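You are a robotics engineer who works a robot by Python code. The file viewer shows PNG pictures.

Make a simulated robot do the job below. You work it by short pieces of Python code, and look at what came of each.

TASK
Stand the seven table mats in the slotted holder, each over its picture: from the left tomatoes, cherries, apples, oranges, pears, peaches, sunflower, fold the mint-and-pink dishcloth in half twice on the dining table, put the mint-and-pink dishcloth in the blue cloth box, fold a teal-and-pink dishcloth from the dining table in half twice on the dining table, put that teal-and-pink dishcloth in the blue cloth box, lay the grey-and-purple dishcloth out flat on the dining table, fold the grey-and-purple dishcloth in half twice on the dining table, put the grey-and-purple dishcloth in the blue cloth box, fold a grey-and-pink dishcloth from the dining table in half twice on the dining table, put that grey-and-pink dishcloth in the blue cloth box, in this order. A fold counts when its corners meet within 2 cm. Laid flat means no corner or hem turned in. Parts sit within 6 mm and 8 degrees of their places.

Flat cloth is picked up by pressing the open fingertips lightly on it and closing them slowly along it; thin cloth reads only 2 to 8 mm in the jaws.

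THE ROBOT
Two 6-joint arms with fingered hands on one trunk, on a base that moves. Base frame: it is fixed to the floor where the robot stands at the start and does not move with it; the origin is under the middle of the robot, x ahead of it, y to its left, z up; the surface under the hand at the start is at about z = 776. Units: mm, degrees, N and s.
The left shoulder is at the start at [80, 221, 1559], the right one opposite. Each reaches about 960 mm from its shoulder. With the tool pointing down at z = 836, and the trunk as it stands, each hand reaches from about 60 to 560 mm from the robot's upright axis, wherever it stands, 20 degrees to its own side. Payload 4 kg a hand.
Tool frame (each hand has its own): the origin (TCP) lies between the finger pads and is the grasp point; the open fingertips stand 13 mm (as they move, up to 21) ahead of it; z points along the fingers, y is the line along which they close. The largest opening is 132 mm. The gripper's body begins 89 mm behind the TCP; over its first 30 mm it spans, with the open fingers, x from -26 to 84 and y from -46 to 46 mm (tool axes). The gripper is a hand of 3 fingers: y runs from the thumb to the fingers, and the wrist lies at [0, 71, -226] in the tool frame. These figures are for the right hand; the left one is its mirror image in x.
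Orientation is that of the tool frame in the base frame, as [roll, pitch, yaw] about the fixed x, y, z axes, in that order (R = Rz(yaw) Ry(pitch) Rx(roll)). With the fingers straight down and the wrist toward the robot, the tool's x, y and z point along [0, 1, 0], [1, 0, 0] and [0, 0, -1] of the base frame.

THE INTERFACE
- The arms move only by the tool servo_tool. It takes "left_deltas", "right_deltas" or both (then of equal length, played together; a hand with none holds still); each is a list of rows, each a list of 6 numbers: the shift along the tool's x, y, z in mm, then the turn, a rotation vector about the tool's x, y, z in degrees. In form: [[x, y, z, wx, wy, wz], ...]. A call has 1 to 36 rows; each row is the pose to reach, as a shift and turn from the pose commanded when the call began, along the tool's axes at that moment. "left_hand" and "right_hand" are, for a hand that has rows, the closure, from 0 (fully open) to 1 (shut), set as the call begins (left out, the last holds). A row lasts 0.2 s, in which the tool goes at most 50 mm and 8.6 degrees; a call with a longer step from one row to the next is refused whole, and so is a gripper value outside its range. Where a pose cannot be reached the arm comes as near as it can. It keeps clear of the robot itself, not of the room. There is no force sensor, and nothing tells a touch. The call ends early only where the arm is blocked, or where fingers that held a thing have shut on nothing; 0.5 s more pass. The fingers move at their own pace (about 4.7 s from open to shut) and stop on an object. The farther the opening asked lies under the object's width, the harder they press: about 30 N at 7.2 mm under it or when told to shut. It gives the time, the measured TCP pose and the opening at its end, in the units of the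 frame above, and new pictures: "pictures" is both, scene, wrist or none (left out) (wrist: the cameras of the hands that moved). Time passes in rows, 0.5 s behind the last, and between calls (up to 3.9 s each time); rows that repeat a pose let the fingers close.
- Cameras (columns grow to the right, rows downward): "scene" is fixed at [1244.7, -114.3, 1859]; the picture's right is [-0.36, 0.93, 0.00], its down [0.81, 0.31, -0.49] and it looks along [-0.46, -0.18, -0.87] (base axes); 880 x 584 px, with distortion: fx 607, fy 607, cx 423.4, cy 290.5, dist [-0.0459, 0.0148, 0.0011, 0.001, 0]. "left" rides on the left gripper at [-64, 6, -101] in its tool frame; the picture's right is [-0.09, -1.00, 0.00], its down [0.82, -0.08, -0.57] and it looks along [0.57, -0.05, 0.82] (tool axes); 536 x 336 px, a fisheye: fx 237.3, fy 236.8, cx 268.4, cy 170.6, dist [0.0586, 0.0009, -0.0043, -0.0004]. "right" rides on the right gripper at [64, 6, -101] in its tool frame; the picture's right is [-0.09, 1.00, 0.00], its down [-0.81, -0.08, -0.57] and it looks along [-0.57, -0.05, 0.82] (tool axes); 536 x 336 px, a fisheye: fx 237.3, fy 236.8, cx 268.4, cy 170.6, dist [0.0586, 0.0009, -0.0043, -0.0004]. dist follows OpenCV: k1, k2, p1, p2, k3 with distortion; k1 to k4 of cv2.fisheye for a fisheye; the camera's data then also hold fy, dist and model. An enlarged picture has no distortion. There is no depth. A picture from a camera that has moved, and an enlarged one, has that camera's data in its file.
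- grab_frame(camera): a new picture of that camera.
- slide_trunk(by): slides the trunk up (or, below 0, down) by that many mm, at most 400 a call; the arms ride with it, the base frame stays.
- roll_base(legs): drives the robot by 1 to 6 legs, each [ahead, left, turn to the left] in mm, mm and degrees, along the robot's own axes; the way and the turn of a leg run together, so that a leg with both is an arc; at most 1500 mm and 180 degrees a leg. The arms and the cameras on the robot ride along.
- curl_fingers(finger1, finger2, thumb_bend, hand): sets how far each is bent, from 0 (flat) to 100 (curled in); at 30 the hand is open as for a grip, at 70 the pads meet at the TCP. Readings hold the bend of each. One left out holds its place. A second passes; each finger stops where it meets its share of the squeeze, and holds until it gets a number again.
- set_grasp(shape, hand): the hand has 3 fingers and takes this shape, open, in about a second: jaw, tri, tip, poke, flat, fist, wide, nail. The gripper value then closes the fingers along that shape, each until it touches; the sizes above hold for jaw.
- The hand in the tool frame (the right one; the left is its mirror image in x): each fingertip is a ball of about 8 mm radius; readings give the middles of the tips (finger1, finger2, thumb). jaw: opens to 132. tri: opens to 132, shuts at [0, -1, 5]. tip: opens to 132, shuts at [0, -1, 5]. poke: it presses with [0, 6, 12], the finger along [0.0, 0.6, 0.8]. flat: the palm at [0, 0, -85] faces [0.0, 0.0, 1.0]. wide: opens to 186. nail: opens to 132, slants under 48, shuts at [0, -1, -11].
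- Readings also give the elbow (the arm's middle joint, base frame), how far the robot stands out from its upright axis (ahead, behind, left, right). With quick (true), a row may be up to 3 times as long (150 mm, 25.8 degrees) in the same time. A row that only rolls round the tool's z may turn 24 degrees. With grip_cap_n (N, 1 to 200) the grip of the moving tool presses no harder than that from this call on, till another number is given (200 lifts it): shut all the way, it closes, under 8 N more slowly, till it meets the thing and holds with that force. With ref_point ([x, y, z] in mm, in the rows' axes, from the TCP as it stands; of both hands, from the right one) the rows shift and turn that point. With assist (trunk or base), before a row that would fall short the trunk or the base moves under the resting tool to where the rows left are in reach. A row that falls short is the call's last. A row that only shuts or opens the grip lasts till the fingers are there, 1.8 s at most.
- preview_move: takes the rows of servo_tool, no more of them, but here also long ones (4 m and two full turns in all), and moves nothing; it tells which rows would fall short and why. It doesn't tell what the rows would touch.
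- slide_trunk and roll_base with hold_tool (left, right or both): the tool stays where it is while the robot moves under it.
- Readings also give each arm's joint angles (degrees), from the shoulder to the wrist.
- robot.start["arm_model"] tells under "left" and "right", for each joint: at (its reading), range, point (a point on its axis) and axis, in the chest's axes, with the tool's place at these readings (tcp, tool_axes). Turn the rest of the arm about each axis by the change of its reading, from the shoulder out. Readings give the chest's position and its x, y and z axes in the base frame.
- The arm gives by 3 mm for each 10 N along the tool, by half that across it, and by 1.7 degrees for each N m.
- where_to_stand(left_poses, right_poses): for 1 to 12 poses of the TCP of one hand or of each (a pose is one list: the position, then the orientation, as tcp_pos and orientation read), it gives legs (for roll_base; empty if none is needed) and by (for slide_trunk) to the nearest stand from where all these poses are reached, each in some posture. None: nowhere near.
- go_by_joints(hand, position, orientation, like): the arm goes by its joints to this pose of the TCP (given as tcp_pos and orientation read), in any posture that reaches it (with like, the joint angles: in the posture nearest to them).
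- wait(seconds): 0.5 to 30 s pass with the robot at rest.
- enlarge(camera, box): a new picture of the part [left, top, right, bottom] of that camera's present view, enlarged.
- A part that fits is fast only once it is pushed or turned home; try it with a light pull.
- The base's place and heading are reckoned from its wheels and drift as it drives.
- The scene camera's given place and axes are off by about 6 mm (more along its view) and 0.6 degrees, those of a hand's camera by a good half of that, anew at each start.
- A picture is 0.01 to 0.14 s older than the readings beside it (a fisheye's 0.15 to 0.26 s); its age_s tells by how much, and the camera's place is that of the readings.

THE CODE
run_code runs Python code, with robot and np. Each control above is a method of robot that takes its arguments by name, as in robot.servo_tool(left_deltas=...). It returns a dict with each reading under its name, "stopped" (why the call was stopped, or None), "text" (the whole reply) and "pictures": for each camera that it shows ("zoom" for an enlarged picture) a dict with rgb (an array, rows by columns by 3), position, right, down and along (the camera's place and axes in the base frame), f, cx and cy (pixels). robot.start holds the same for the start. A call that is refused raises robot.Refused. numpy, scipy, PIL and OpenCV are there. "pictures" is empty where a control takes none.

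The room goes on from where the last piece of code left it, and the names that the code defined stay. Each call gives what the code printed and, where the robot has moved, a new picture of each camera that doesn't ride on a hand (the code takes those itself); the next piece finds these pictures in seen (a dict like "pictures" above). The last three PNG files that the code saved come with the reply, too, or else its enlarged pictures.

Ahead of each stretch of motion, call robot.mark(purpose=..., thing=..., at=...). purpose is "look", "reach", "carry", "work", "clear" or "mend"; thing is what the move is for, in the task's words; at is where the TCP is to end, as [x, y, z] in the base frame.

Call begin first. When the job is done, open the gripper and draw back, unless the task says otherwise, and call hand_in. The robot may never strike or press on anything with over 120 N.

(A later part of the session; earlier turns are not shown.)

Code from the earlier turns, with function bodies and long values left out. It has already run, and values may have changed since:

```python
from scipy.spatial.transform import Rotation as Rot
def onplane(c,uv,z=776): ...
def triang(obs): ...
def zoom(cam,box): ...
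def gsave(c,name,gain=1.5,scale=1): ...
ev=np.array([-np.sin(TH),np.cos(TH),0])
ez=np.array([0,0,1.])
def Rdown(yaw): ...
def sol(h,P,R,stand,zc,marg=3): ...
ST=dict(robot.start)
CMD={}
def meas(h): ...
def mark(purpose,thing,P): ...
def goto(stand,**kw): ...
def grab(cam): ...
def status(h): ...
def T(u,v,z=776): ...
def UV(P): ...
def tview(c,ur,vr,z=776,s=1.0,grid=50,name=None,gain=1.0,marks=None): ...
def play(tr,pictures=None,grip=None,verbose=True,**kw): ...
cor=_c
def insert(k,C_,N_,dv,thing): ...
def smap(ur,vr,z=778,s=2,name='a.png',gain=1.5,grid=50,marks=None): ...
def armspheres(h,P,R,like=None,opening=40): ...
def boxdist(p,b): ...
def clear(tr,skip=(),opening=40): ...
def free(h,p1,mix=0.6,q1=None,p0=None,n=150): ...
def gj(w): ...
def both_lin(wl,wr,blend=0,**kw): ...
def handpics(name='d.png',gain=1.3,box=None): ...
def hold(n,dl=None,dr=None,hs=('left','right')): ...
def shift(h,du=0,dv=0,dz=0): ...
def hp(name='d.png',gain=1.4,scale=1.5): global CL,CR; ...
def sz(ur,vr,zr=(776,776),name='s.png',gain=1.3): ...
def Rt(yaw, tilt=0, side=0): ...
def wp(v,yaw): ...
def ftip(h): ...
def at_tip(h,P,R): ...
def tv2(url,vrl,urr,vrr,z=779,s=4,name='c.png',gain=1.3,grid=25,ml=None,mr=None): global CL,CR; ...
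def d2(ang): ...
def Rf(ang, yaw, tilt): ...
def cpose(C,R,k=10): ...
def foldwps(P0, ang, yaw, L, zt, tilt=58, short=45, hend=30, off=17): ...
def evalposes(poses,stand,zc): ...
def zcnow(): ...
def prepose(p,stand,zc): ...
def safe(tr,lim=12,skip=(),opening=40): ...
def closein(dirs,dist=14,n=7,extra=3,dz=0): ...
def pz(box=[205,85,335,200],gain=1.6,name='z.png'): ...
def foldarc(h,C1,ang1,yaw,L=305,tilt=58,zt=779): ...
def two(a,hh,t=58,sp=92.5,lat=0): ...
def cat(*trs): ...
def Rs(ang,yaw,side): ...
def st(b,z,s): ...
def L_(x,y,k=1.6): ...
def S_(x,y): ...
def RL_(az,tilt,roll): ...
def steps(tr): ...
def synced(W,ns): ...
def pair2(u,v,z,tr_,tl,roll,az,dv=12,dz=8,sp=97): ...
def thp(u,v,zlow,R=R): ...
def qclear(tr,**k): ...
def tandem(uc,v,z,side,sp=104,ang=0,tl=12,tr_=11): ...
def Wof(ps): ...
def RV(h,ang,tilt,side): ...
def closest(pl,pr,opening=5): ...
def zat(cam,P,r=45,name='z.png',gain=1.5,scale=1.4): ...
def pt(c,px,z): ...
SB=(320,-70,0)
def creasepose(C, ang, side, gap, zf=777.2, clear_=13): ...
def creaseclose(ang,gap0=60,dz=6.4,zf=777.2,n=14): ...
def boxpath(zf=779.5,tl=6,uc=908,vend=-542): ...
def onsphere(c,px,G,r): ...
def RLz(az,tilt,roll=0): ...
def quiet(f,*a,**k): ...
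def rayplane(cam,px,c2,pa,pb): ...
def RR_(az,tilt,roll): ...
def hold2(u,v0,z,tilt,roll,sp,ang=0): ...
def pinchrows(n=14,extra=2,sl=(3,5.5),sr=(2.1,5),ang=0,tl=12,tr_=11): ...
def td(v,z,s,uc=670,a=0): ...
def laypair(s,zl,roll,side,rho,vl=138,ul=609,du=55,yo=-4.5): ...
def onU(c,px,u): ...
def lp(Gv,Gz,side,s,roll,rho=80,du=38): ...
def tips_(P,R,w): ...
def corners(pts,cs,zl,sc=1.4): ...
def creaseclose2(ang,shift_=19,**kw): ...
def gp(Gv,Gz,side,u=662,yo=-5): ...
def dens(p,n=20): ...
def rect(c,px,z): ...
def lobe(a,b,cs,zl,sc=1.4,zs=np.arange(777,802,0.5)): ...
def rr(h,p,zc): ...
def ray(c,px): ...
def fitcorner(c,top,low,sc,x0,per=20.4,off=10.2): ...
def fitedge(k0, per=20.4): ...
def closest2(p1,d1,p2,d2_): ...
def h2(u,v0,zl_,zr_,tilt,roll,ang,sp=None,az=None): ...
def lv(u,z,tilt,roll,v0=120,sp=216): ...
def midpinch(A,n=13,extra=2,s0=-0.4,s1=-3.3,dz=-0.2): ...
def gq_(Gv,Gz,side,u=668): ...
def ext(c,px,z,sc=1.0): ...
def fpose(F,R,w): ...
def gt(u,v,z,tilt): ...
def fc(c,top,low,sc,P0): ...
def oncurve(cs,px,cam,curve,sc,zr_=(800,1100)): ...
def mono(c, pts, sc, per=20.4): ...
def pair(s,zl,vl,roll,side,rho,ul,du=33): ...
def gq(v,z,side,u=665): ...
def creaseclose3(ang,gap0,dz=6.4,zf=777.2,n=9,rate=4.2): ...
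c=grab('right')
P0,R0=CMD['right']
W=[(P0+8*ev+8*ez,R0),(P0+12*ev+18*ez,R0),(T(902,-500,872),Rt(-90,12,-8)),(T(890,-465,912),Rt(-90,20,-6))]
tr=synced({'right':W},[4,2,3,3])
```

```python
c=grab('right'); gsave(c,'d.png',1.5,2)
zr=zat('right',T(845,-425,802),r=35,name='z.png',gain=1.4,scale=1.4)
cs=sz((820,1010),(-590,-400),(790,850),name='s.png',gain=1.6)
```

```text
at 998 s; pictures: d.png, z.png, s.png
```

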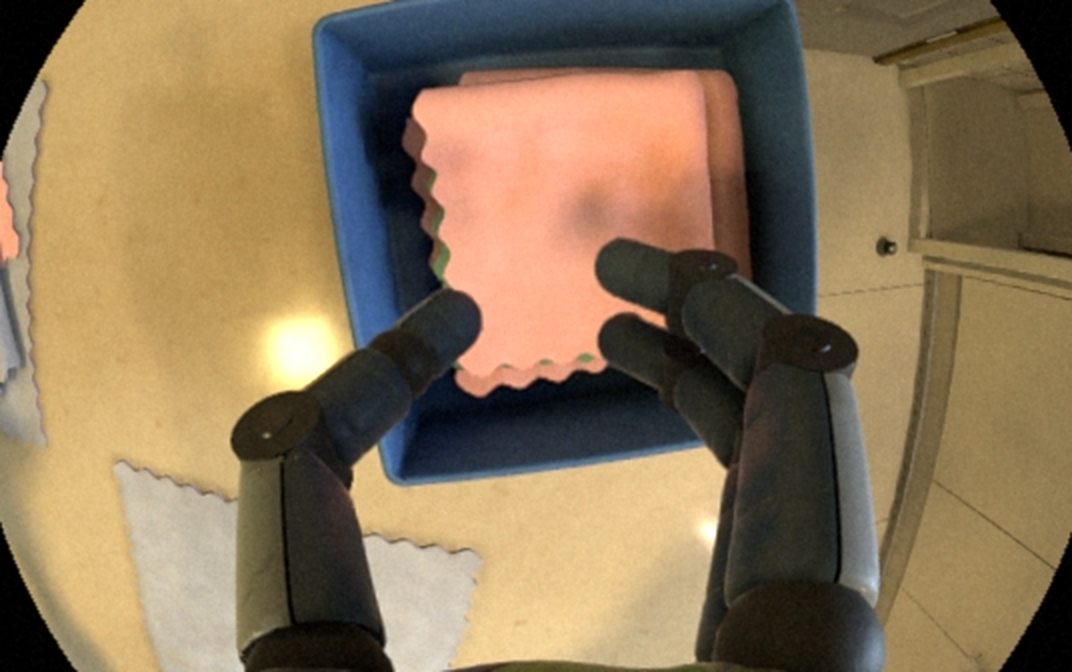

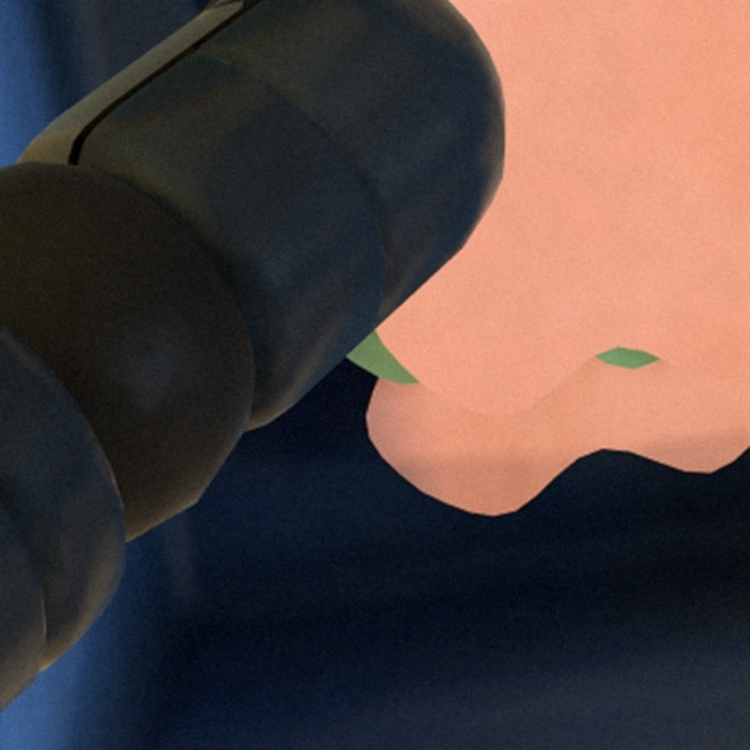

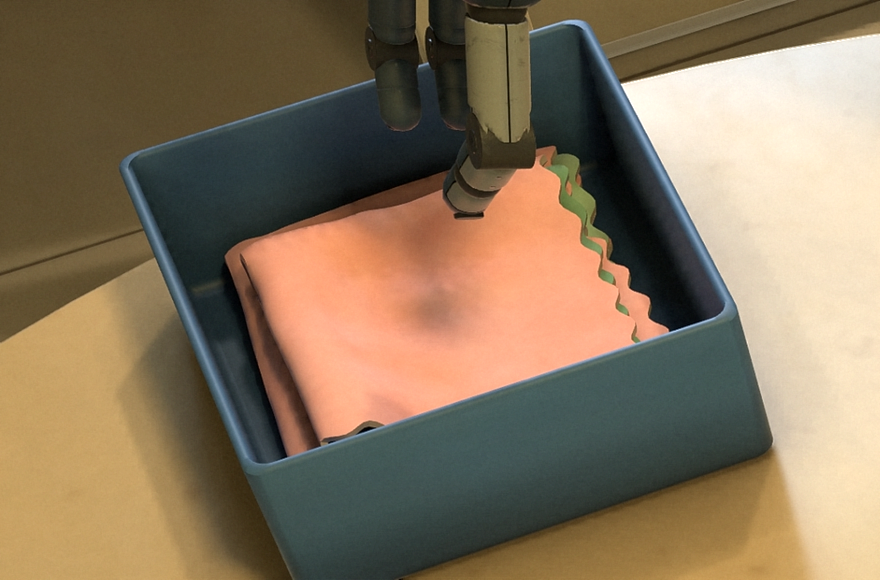

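```python
print('L3',ext(zr,[(378,380),(366,420),(385,460),(430,495),(490,515),(525,505),(575,462)],799,1.4))
print('L1',ext(zr,[(377,332),(395,358),(420,384),(460,405),(500,414),(535,405),(580,365)],805,1.4))
print('L2',ext(zr,[(347,356),(380,376),(418,384)],802,1.4))
tview(c,(820,1000),(-580,-395),z=803,s=4.5,grid=10,name='t.png',gain=1.2);
```

```text
L3 umin 827.9 (at v -432.1) vmax -421.5
L1 umin 840.4 (at v -435.3) vmax -424.9
L2 umin 843.6 (at v -427.6) vmax -421.2
at 998 s; pictures: t.png
```

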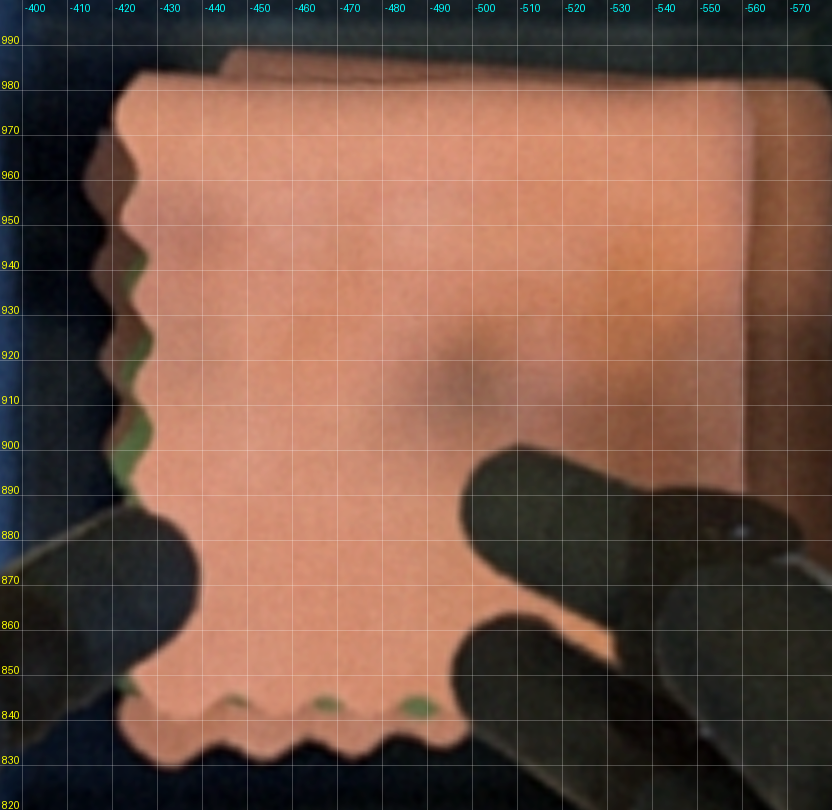

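```python
c=grab('left'); gsave(c,'d.png',1.4,2); CL=c
zl=zat('left',T(850,100,780),r=70,name='z.png',gain=1.4,scale=1.4)
tview(zl,(790,920),(10,190),z=779,s=5,grid=10,name='t.png',gain=1.4);
```

```text
at 998 s; pictures: d.png, z.png, t.png
```

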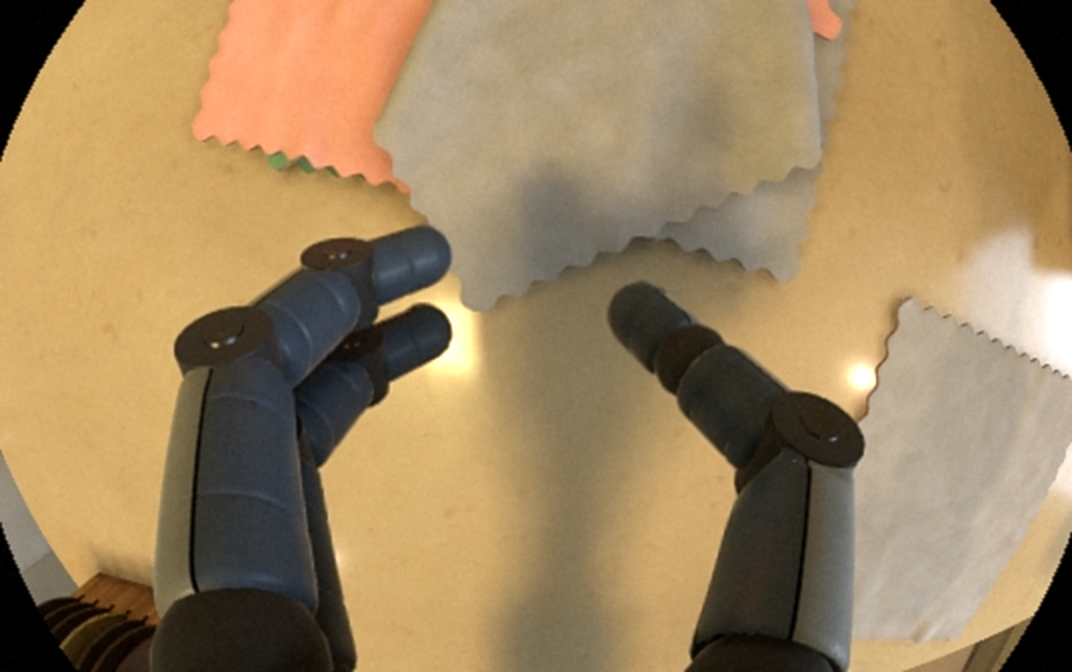

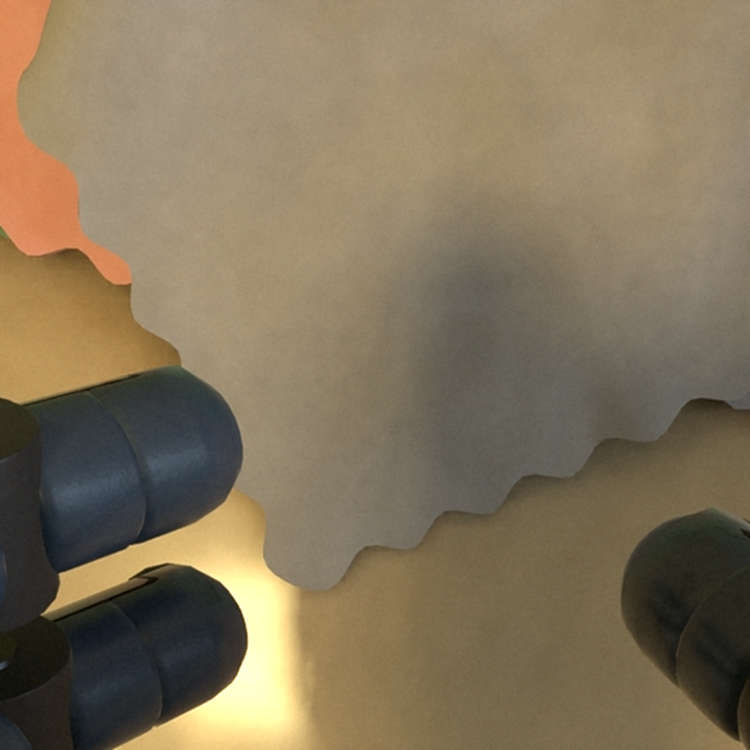

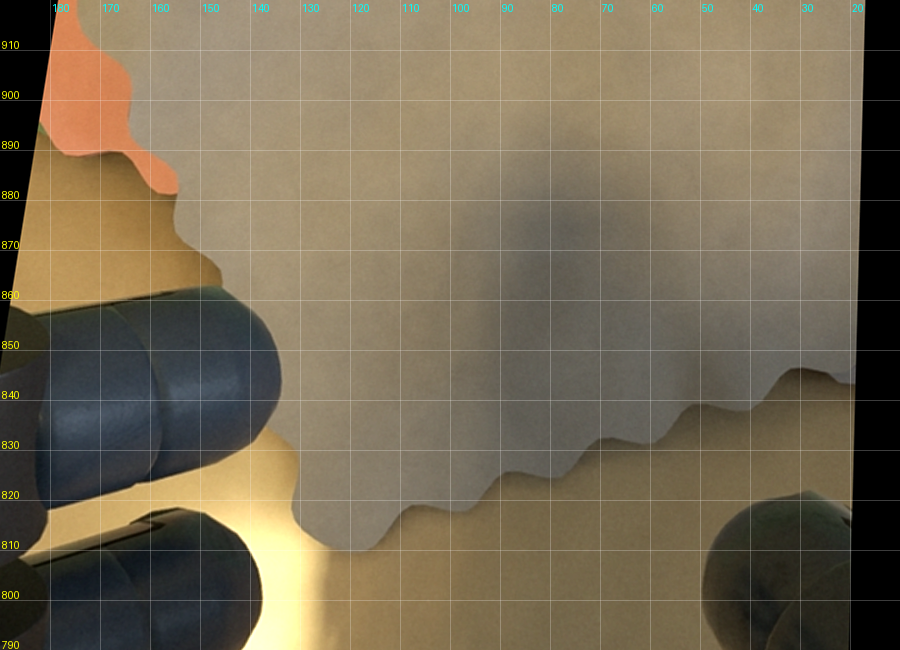

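```python
def Rp(yaw,a): return Rdown(yaw)@Rot.from_rotvec([np.radians(a),0,0]).as_matrix()
print(np.allclose(Rp(-90,-2),Rs(0,-90,-2),atol=1e-6))
SV=(-25,40,7.3); zc=zcnow()
def rq(h,P,R,st): 
    q=sol(h,T(*P),R,np.array(st,float),zc); return None if q is None else np.round(q).astype(int).tolist()
for P,R in [((837,104,791),Rp(100,0)),((850,98,860),Rf(0,100,8)),((900,70,980),Rf(0,98,28)),((950,50,1100),Rf(0,95,48)),((960,50,1190),Rf(0,92,64))]: print('SB',P,rq('left',P,R,SB))
for P,R in [((620,160,1190),Rf(7,92,64)),((590,160,1135),Rf(0,90,35)),((590,160,1135),Rf(0,90,45)),((700,250,1035),Rf(0,85,40)),((690,250,1035),Rf(0,85,55)),((465,250,800),Rf(0,81,25)),((465,250,800),Rf(0,81,35)),((455,255,795),RL_(0,58,85)),((415,255,785),RL_(0,58,85)),((612,255,886),RL_(0,68,72))]: print('SV L',P,rq('left',P,R,SV))
for P,R in [((430,60,950),RR_(10,68,0)),((500,110,940),RR_(10,68,0)),((700,20,1035),RR_(0,76,80)),((465,20,812),RR_(0,62,66)),((455,25,795),RR_(0,58,85)),((415,25,785),RR_(0,58,85))]: print('SV R',P,rq('right',P,R,SV))
```

```text
True
SB (837, 104, 791) [3, 7, 91, 40, -92, 101]
SB (850, 98, 860) [2, 6, 104, 40, -94, 103]
SB (900, 70, 980) [-2, 8, 118, 39, -90, 102]
SB (950, 50, 1100) [-5, 14, 124, 36, -85, 96]
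SB (960, 50, 1190) [-5, 16, 130, 36, -81, 89]
SV L (620, 160, 1190) [-17, 20, 124, 26, -76, 93]
SV L (590, 160, 1135) [-12, 29, 116, 38, -103, 105]
SV L (590, 160, 1135) [-13, 23, 121, 36, -95, 98]
SV L (700, 250, 1035) [-2, 31, 89, 43, -89, 77]
SV L (690, 250, 1035) [-1, 21, 97, 46, -77, 65]
SV L (465, 250, 800) [1, -3, 102, 42, -88, 67]
SV L (465, 250, 800) [1, -8, 104, 44, -79, 57]
SV L (455, 255, 795) [-9, -16, 108, 3, -74, 5]
SV L (415, 255, 785) [-9, -21, 110, 3, -71, 5]
SV L (612, 255, 886) [-6, 4, 98, 13, -73, 9]
SV R (430, 60, 950) [-30, -28, 126, 31, -29, 73]
SV R (500, 110, 940) [-30, -15, 115, 30, -31, 74]
SV R (700, 20, 1035) [-15, 16, 103, -7, -83, 27]
SV R (465, 20, 812) [-29, -17, 109, -1, -63, 52]
SV R (455, 25, 795) [-33, -14, 106, -9, -76, 44]
SV R (415, 25, 785) [-38, -18, 108, -11, -75, 50]
at 998 s; pictures: none, as the robot has not moved
```

```python
pr=prepose((T(425,-10,965),RR_(10,68,0)),SV,zcnow()); print(UV(pr[0]))
Pp=T(837,104,791.3); Rq=Rp(100,-0.8); print(tips_(Pp,Rq,32))
R0=CMD['right'][1]; rv=Rot.from_matrix(R0.T@pr[1]).as_rotvec()
mid=lambda f,dz=0:(CMD['right'][0]*(1-f)+pr[0]*f+dz*ez,R0@Rot.from_rotvec(f*rv).as_matrix())
tr=synced({'left':[(Pp+35*ez,Rp(100,-0.8)),(Pp+6*ez,Rq),(Pp,Rq)],'right':[mid(0.62,12),mid(0.85,5),pr]},[7,3,2]); ok=safe(tr,opening=36,lim=2); print(ok)
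mark('reach','grey-and-purple dishcloth',Pp)
if ok: r=play(tr,grip={'left':gj(32),'right':gj(36)}); status('left')
zl=zat('left',T(837,104,780),r=70,name='z.png',gain=1.4,scale=1.4)
```

```text
[ 755.5 -171.6  965. ]
[array([821. , 125.6, 786.6]), array([844.6, 129.8, 786.6]), array([841.3,  79.4, 787. ])]
clear: {'table left': 36, 'col right': 6}
True
left at [837.5 103.8 792.1] err [ 0.5 -0.2  0.8] ang [-0.1  0.1  0.2] w 33.1 t 1000.7
right at [ 756.  -171.2  964.9] err [ 0.5  0.3 -0.1] ang [0.  0.  0.2] w 36.0 t 1000.7
left tips [[-12.8, 24.6, 4.0], [12.0, 24.3, 5.0], [0.4, -25.4, 4.0]] low z [780.5 779.5 778.7] bend [60.0, 61.0, 60.0]
at 1001 s; pictures: scene, z.png
```

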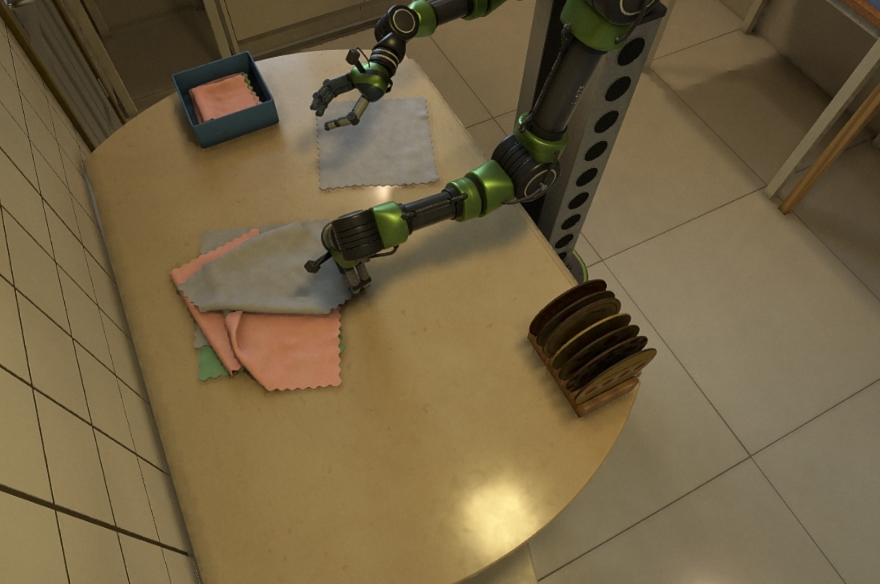

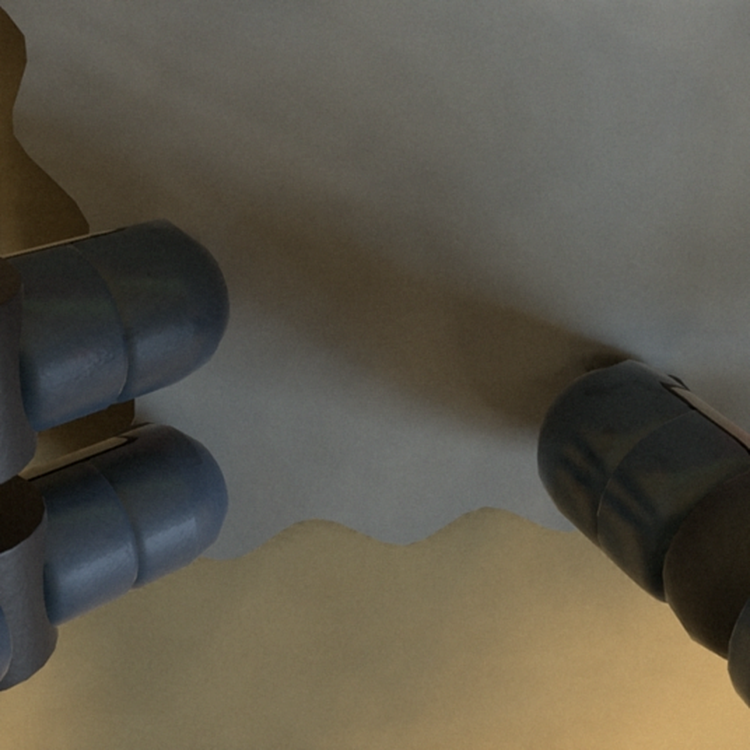

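```python
P=Pp-0.6*ez
tr={'left':[(P,Rp(100,0.3-3.2*min(1,(i+1)/8)**1.5)) for i in range(10)]}
r=play(tr,grip={'left':1},grip_cap_n=7); status('left')
zl=zat('left',T(837,104,785),r=90,name='z.png',gain=1.7,scale=1.4)
```

```text
left at [837.8 103.2 792.7] err [ 0.8 -0.8  2. ] ang [-0.1 -0.1  0.1] w 0.0 t 1003.2
left tips [[-12.0, 4.6, 4.9], [12.1, 5.1, 6.1], [-0.6, -10.3, 4.5]] low z [780.1 778.9 778.7] bend [71.0, 71.0, 70.0]
at 1003 s; pictures: scene, z.png
```

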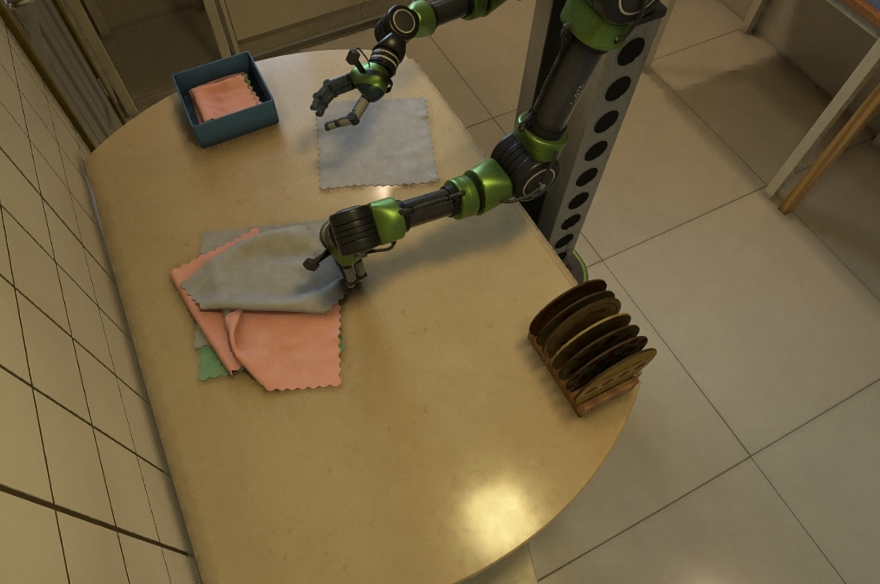

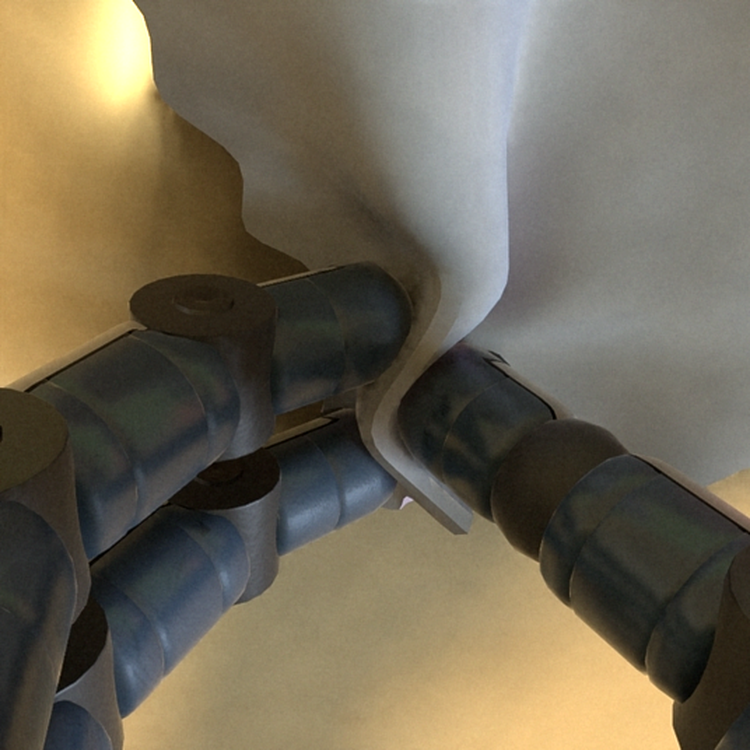

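```python
W=[(T(842,101,825),Rf(0,100,3)),(T(862,90,885),Rf(0,100,12))]
tr=synced({'left':W},[3,3]); print(safe(tr,opening=10,lim=2))
mark('carry','grey-and-purple dishcloth',T(465,250,800))
r=play(tr,grip={'left':1},grip_cap_n=12); status('left')
cs=sz((780,1200),(-130,330),(776,880),name='s.png'); hp()
```

```text
clear: {'table left': 41}
True
left at [862.4  89.7 884.6] err [ 0.4 -0.3 -0.4] ang [-0.  0.  0.] w 0.0 t 1005.0
left tips [[-12.0, 4.6, 4.9], [12.1, 5.1, 6.1], [-0.4, -9.4, 4.8]] low z [874.1 868.  871.3] bend [71.0, 71.0, 70.0]
at 1005 s; pictures: scene, s.png, d.png
```

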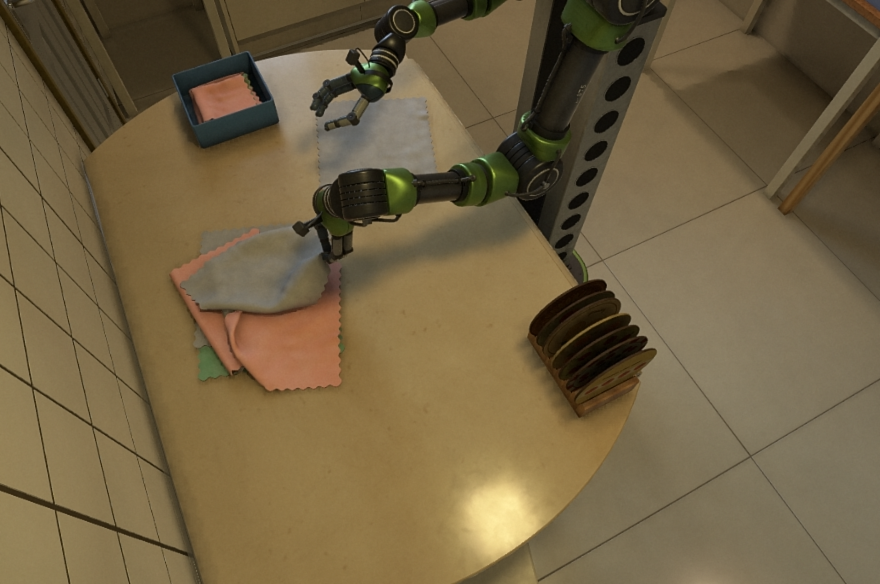

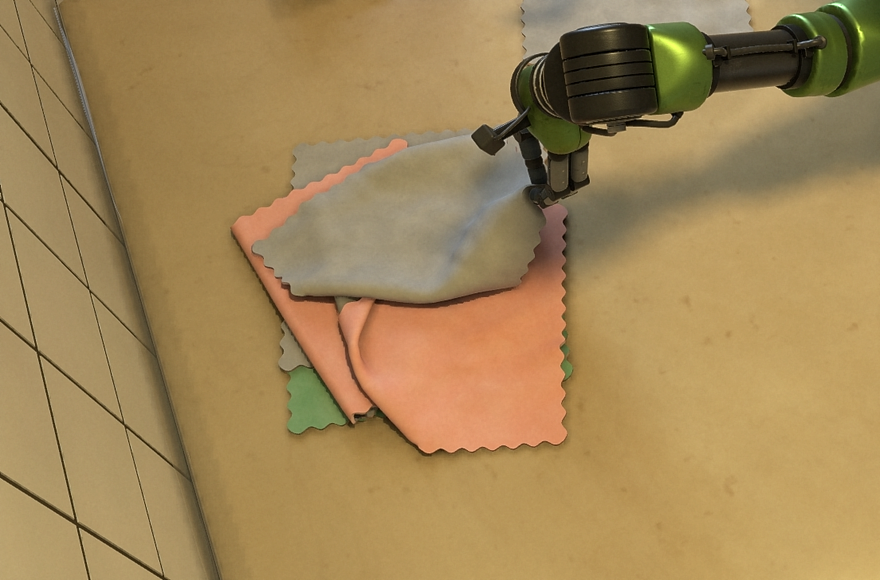

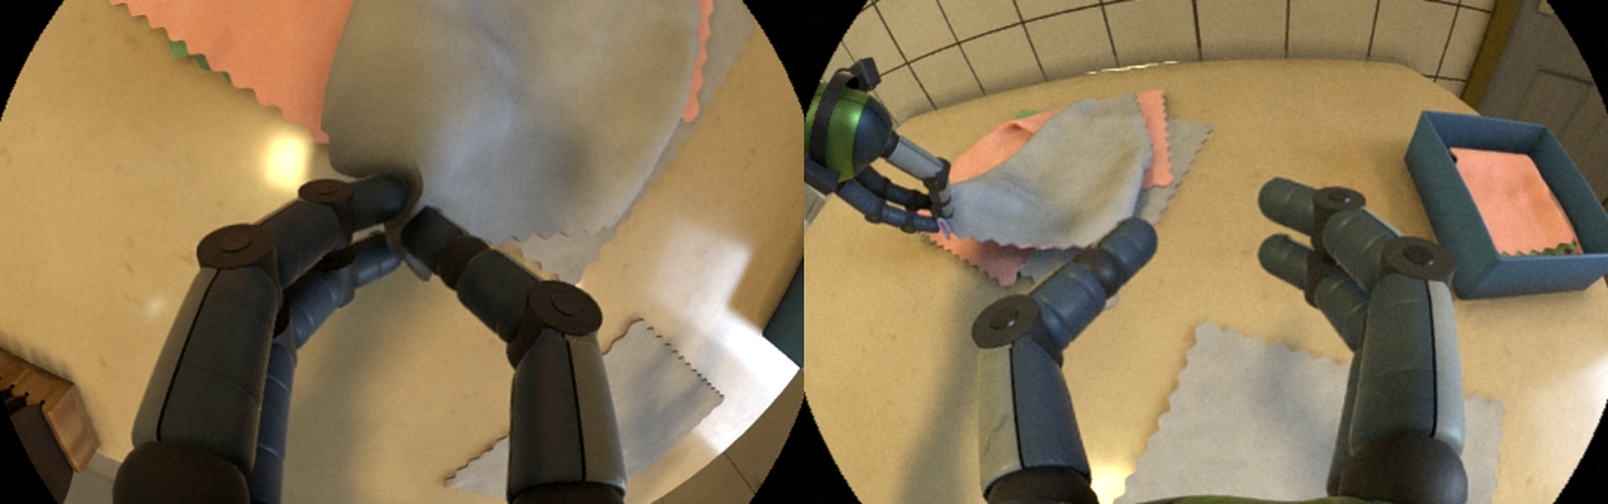

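```python
W=[(T(925,55,980),Rf(0,98,28)),(T(975,30,1090),Rf(0,95,46)),(T(975,35,1200),Rf(0,92,62))]
tr=synced({'left':W},[5,5,5]); ok=safe(tr,opening=10); print(ok)
if ok: r=play(tr)
cs=sz((780,1200),(-130,330),(776,1100),name='s.png'); hp()
```

```text
clear: {}
True
left at [ 975.2   34.6 1199.7] err [ 0.2 -0.4 -0.3] ang [ 0.  0. -0.] w 0.0 t 1008.5
at 1009 s; pictures: scene, s.png, d.png
```

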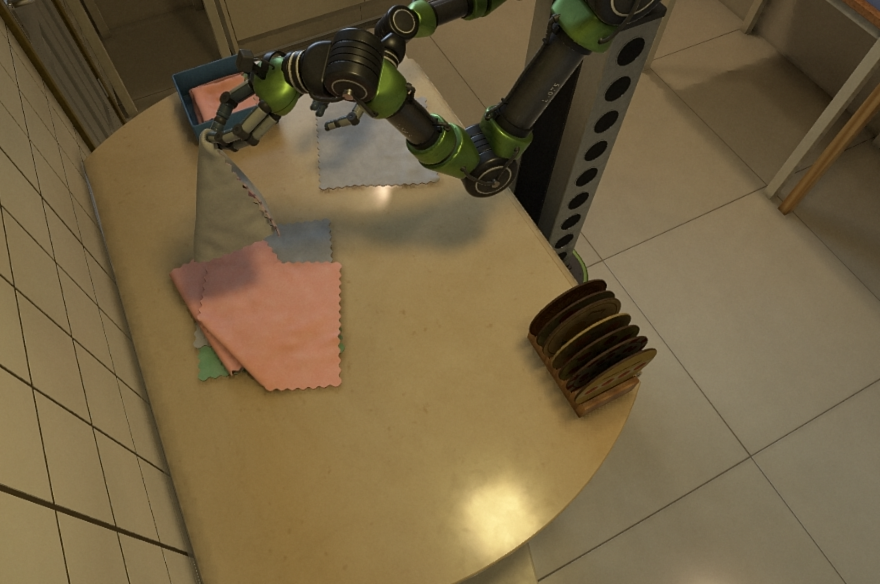

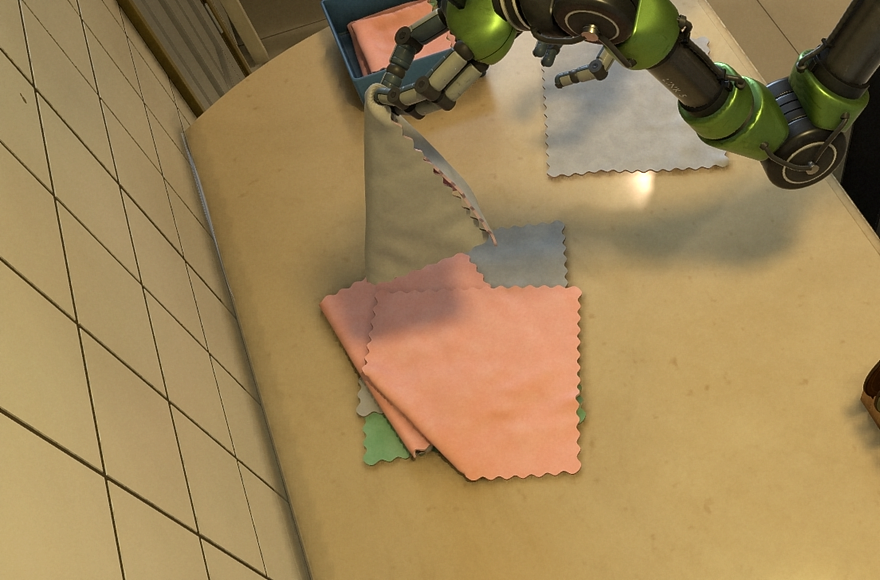

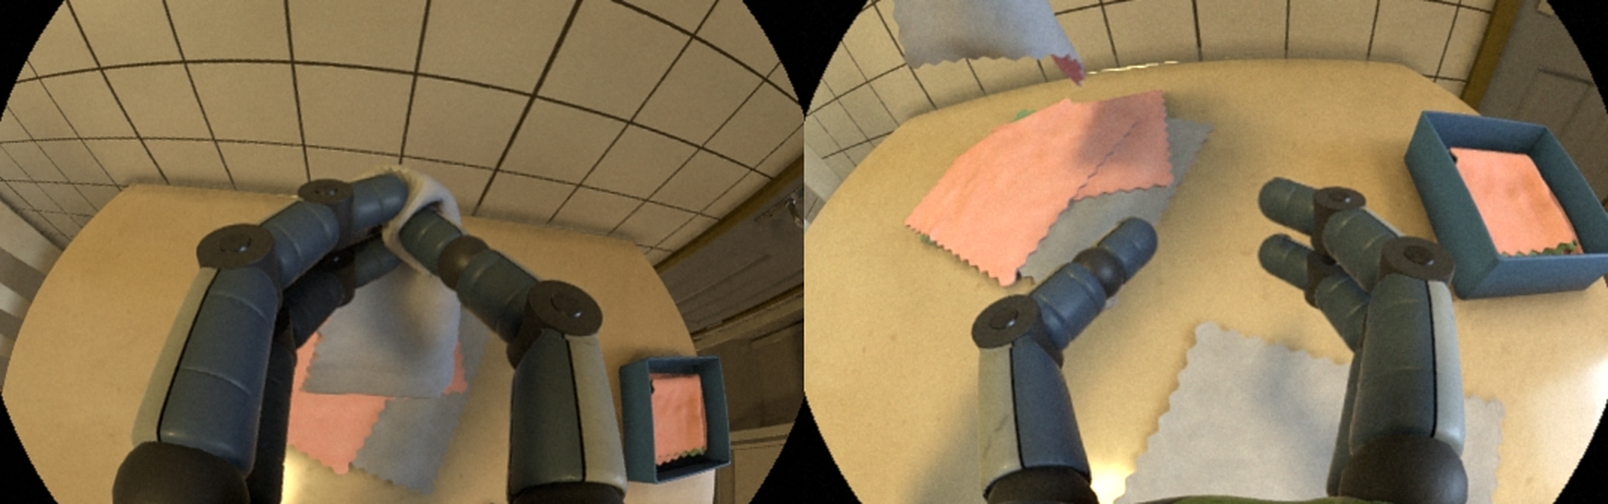

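```python
print('start',UV(np.array([0,0,0.])))
c=seen['scene']
for p in [(783,212),(768,195),(660,280),(650,70)]: print(p,UV(np.ravel(onplane(c,np.array(p,float),0))).round(0))
print({k:v for k,v in ST.items() if 'stand' in k or 'out' in k})
```

```text
start [3.7 1.3 0. ]
(783, 212) [-869.  128.    0.]
(768, 195) [-874.   39.    0.]
(660, 280) [-249.  159.    0.]
(650, 70) [-895. -744.    0.]
{'stands out': [680.0, 290.0, 300.0, 320.0], "left joints allow a turn about the tool's z of": [40.0, -70.0], "right joints allow a turn about the tool's z of": [30.0, -300.0], 'right hand out of reach, approached as far as the arm can': 'row 11 (row 11: the arm is stretched; short by 10.0 mm and 0.0 degrees)'}
at 1009 s; pictures: none, as the robot has not moved
```

```python
r=goto(SV); print(UV(meas('left')[0]),UV(meas('right')[0]))
hp(); cs=sz((450,720),(60,330),(800,1200),name='s.png')
```

```text
stand [-29.5  41.3   6.5] stopped None t 1016.0
[ 620.3  218.3 1199.2] [425.6 -10.7 964.5]
at 1017 s; pictures: scene, d.png, s.png
```

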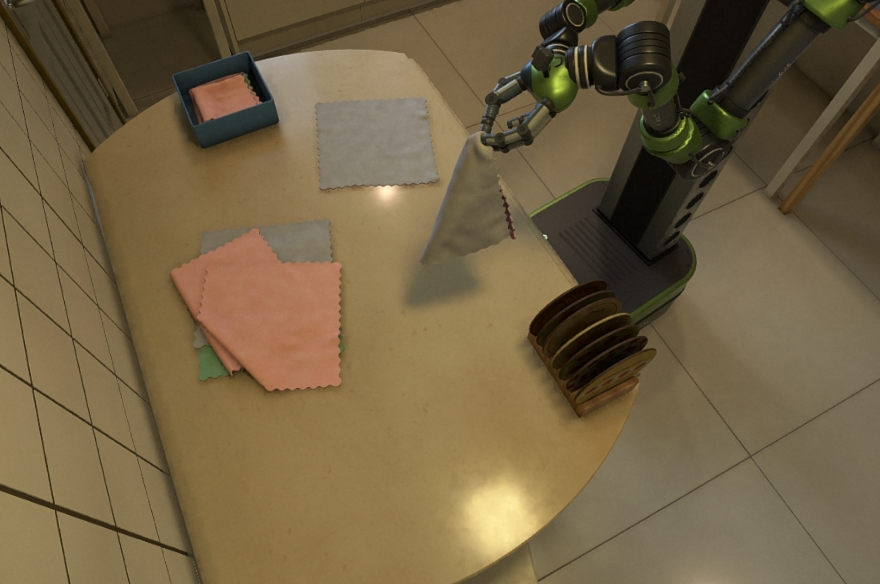

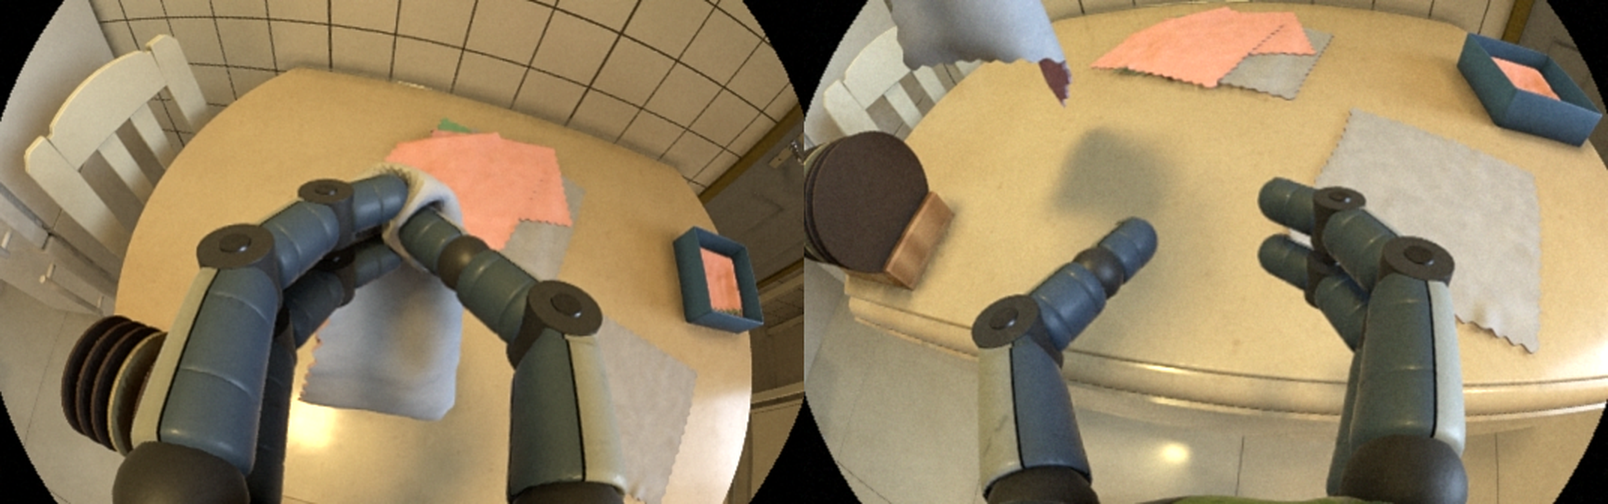

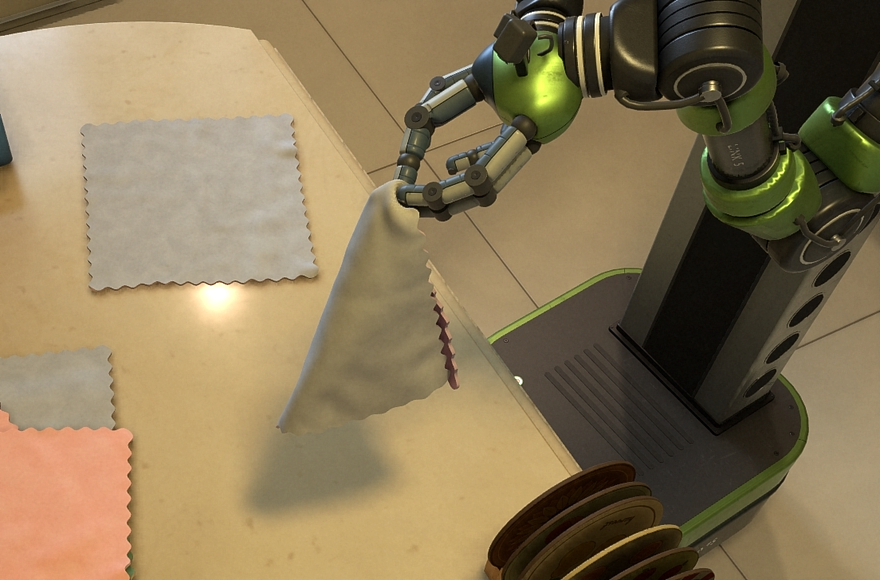

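```python
Lp=(T(590,95,1138),Rf(12,98,40)); Rp_=(T(425,70,950),RR_(4,68,0))
tr=synced({'left':[Lp],'right':[Rp_]},[8]); ok=safe(tr,opening=36); print(ok)
mark('work','grey-and-purple dishcloth',Lp[0])
if ok: r=play(tr)
```

```text
clear: {}
True
left at [ 589.4   95.4 1138.2] err [-0.6  0.4  0.2] ang [ 0.3 -0.1  0.2] w 0.0 t 1019.5
right at [424.7  69.7 950.6] err [-0.3 -0.3  0.6] ang [ 0.1  0.  -0.1] w 36.0 t 1019.5
at 1020 s; pictures: scene
```

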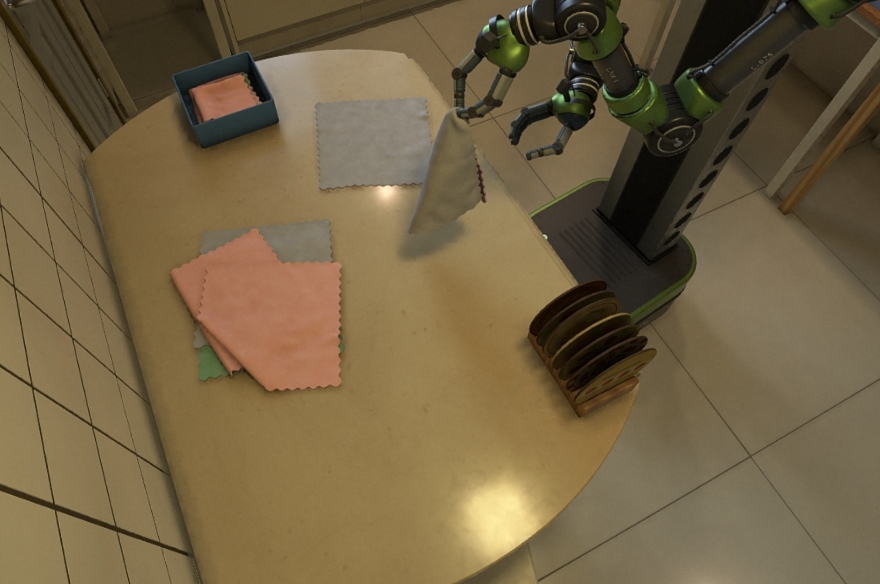

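```python
hp(); cs=sz((450,680),(30,220),(790,1140),name='s.png')
```

```text
at 1020 s; pictures: d.png, s.png
```

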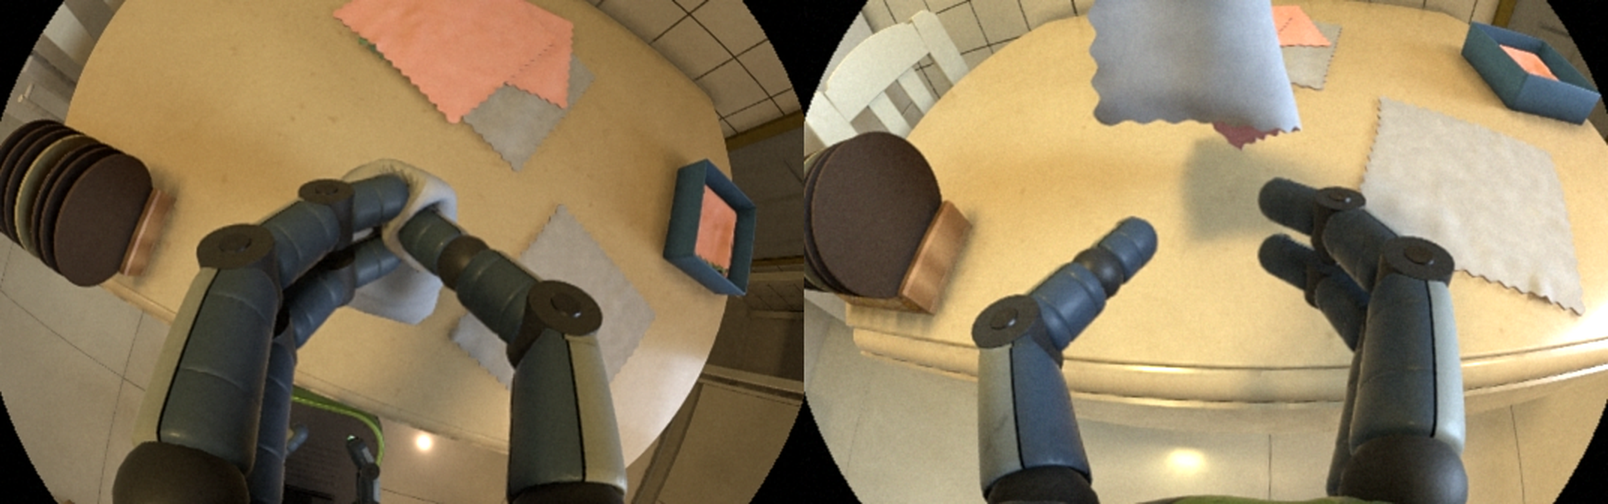

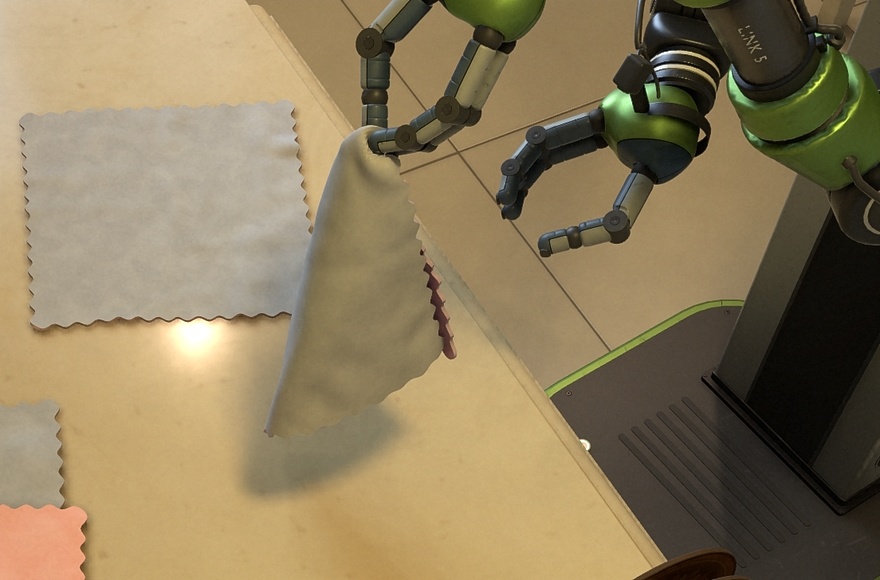

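```python
zrA=zoom('right',[165,0,265,100]); gsave(zrA,'z.png',1.3,1.4); zrA=cor(zrA,'right')
cs=sz((500,570),(100,170),(930,1000),name='s.png',gain=1.6)
```

```text
at 1020 s; pictures: z.png, s.png
```

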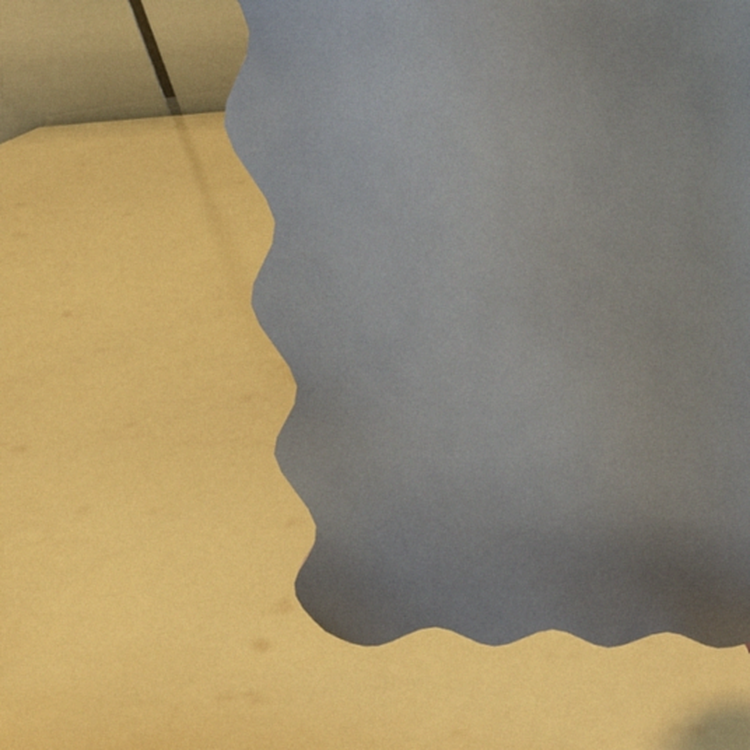

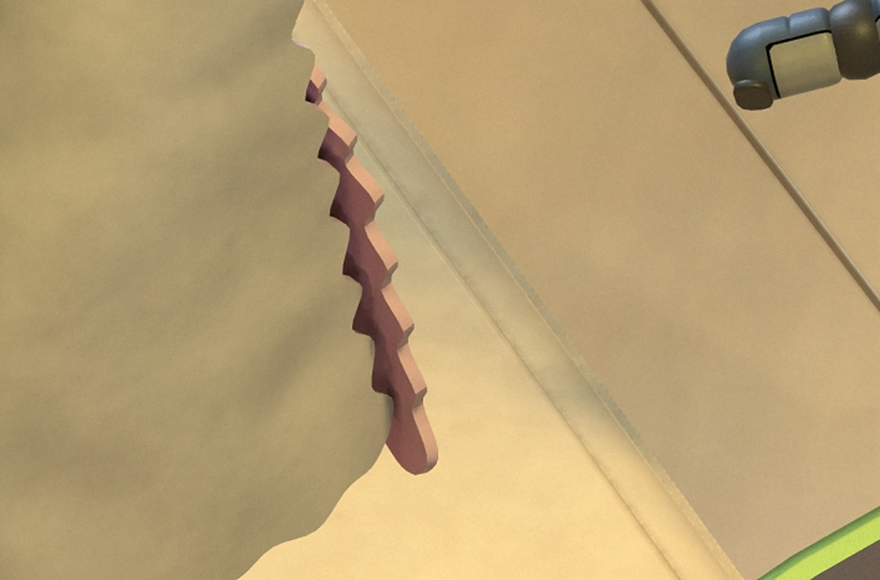

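```python
import inspect
top_r=[(295,587),(275,450),(252,298),(225,120)]; top_s=[(437,455),(426,392),(413,326),(397,263)]
for a,b in zip(top_r,top_s):
    P,res=triang([(zrA,(a[0]/1.4,a[1]/1.4)),(cs,b)]); print(UV(P).round(1),np.round(res,1))
gsave(zrA,'a.png',1.5,1.4); gsave(cs,'b.png',1.4,1)
hp('c.png')
```

```text
[540.6 151.  930.1] [0.3 0.3]
[544.2 147.5 950.6] [0.7 0.7]
[547.5 143.7 970.4] [0.7 0.7]
[551.7 140.4 989.7] [0.6 0.6]
at 1020 s; pictures: a.png, b.png, c.png
```

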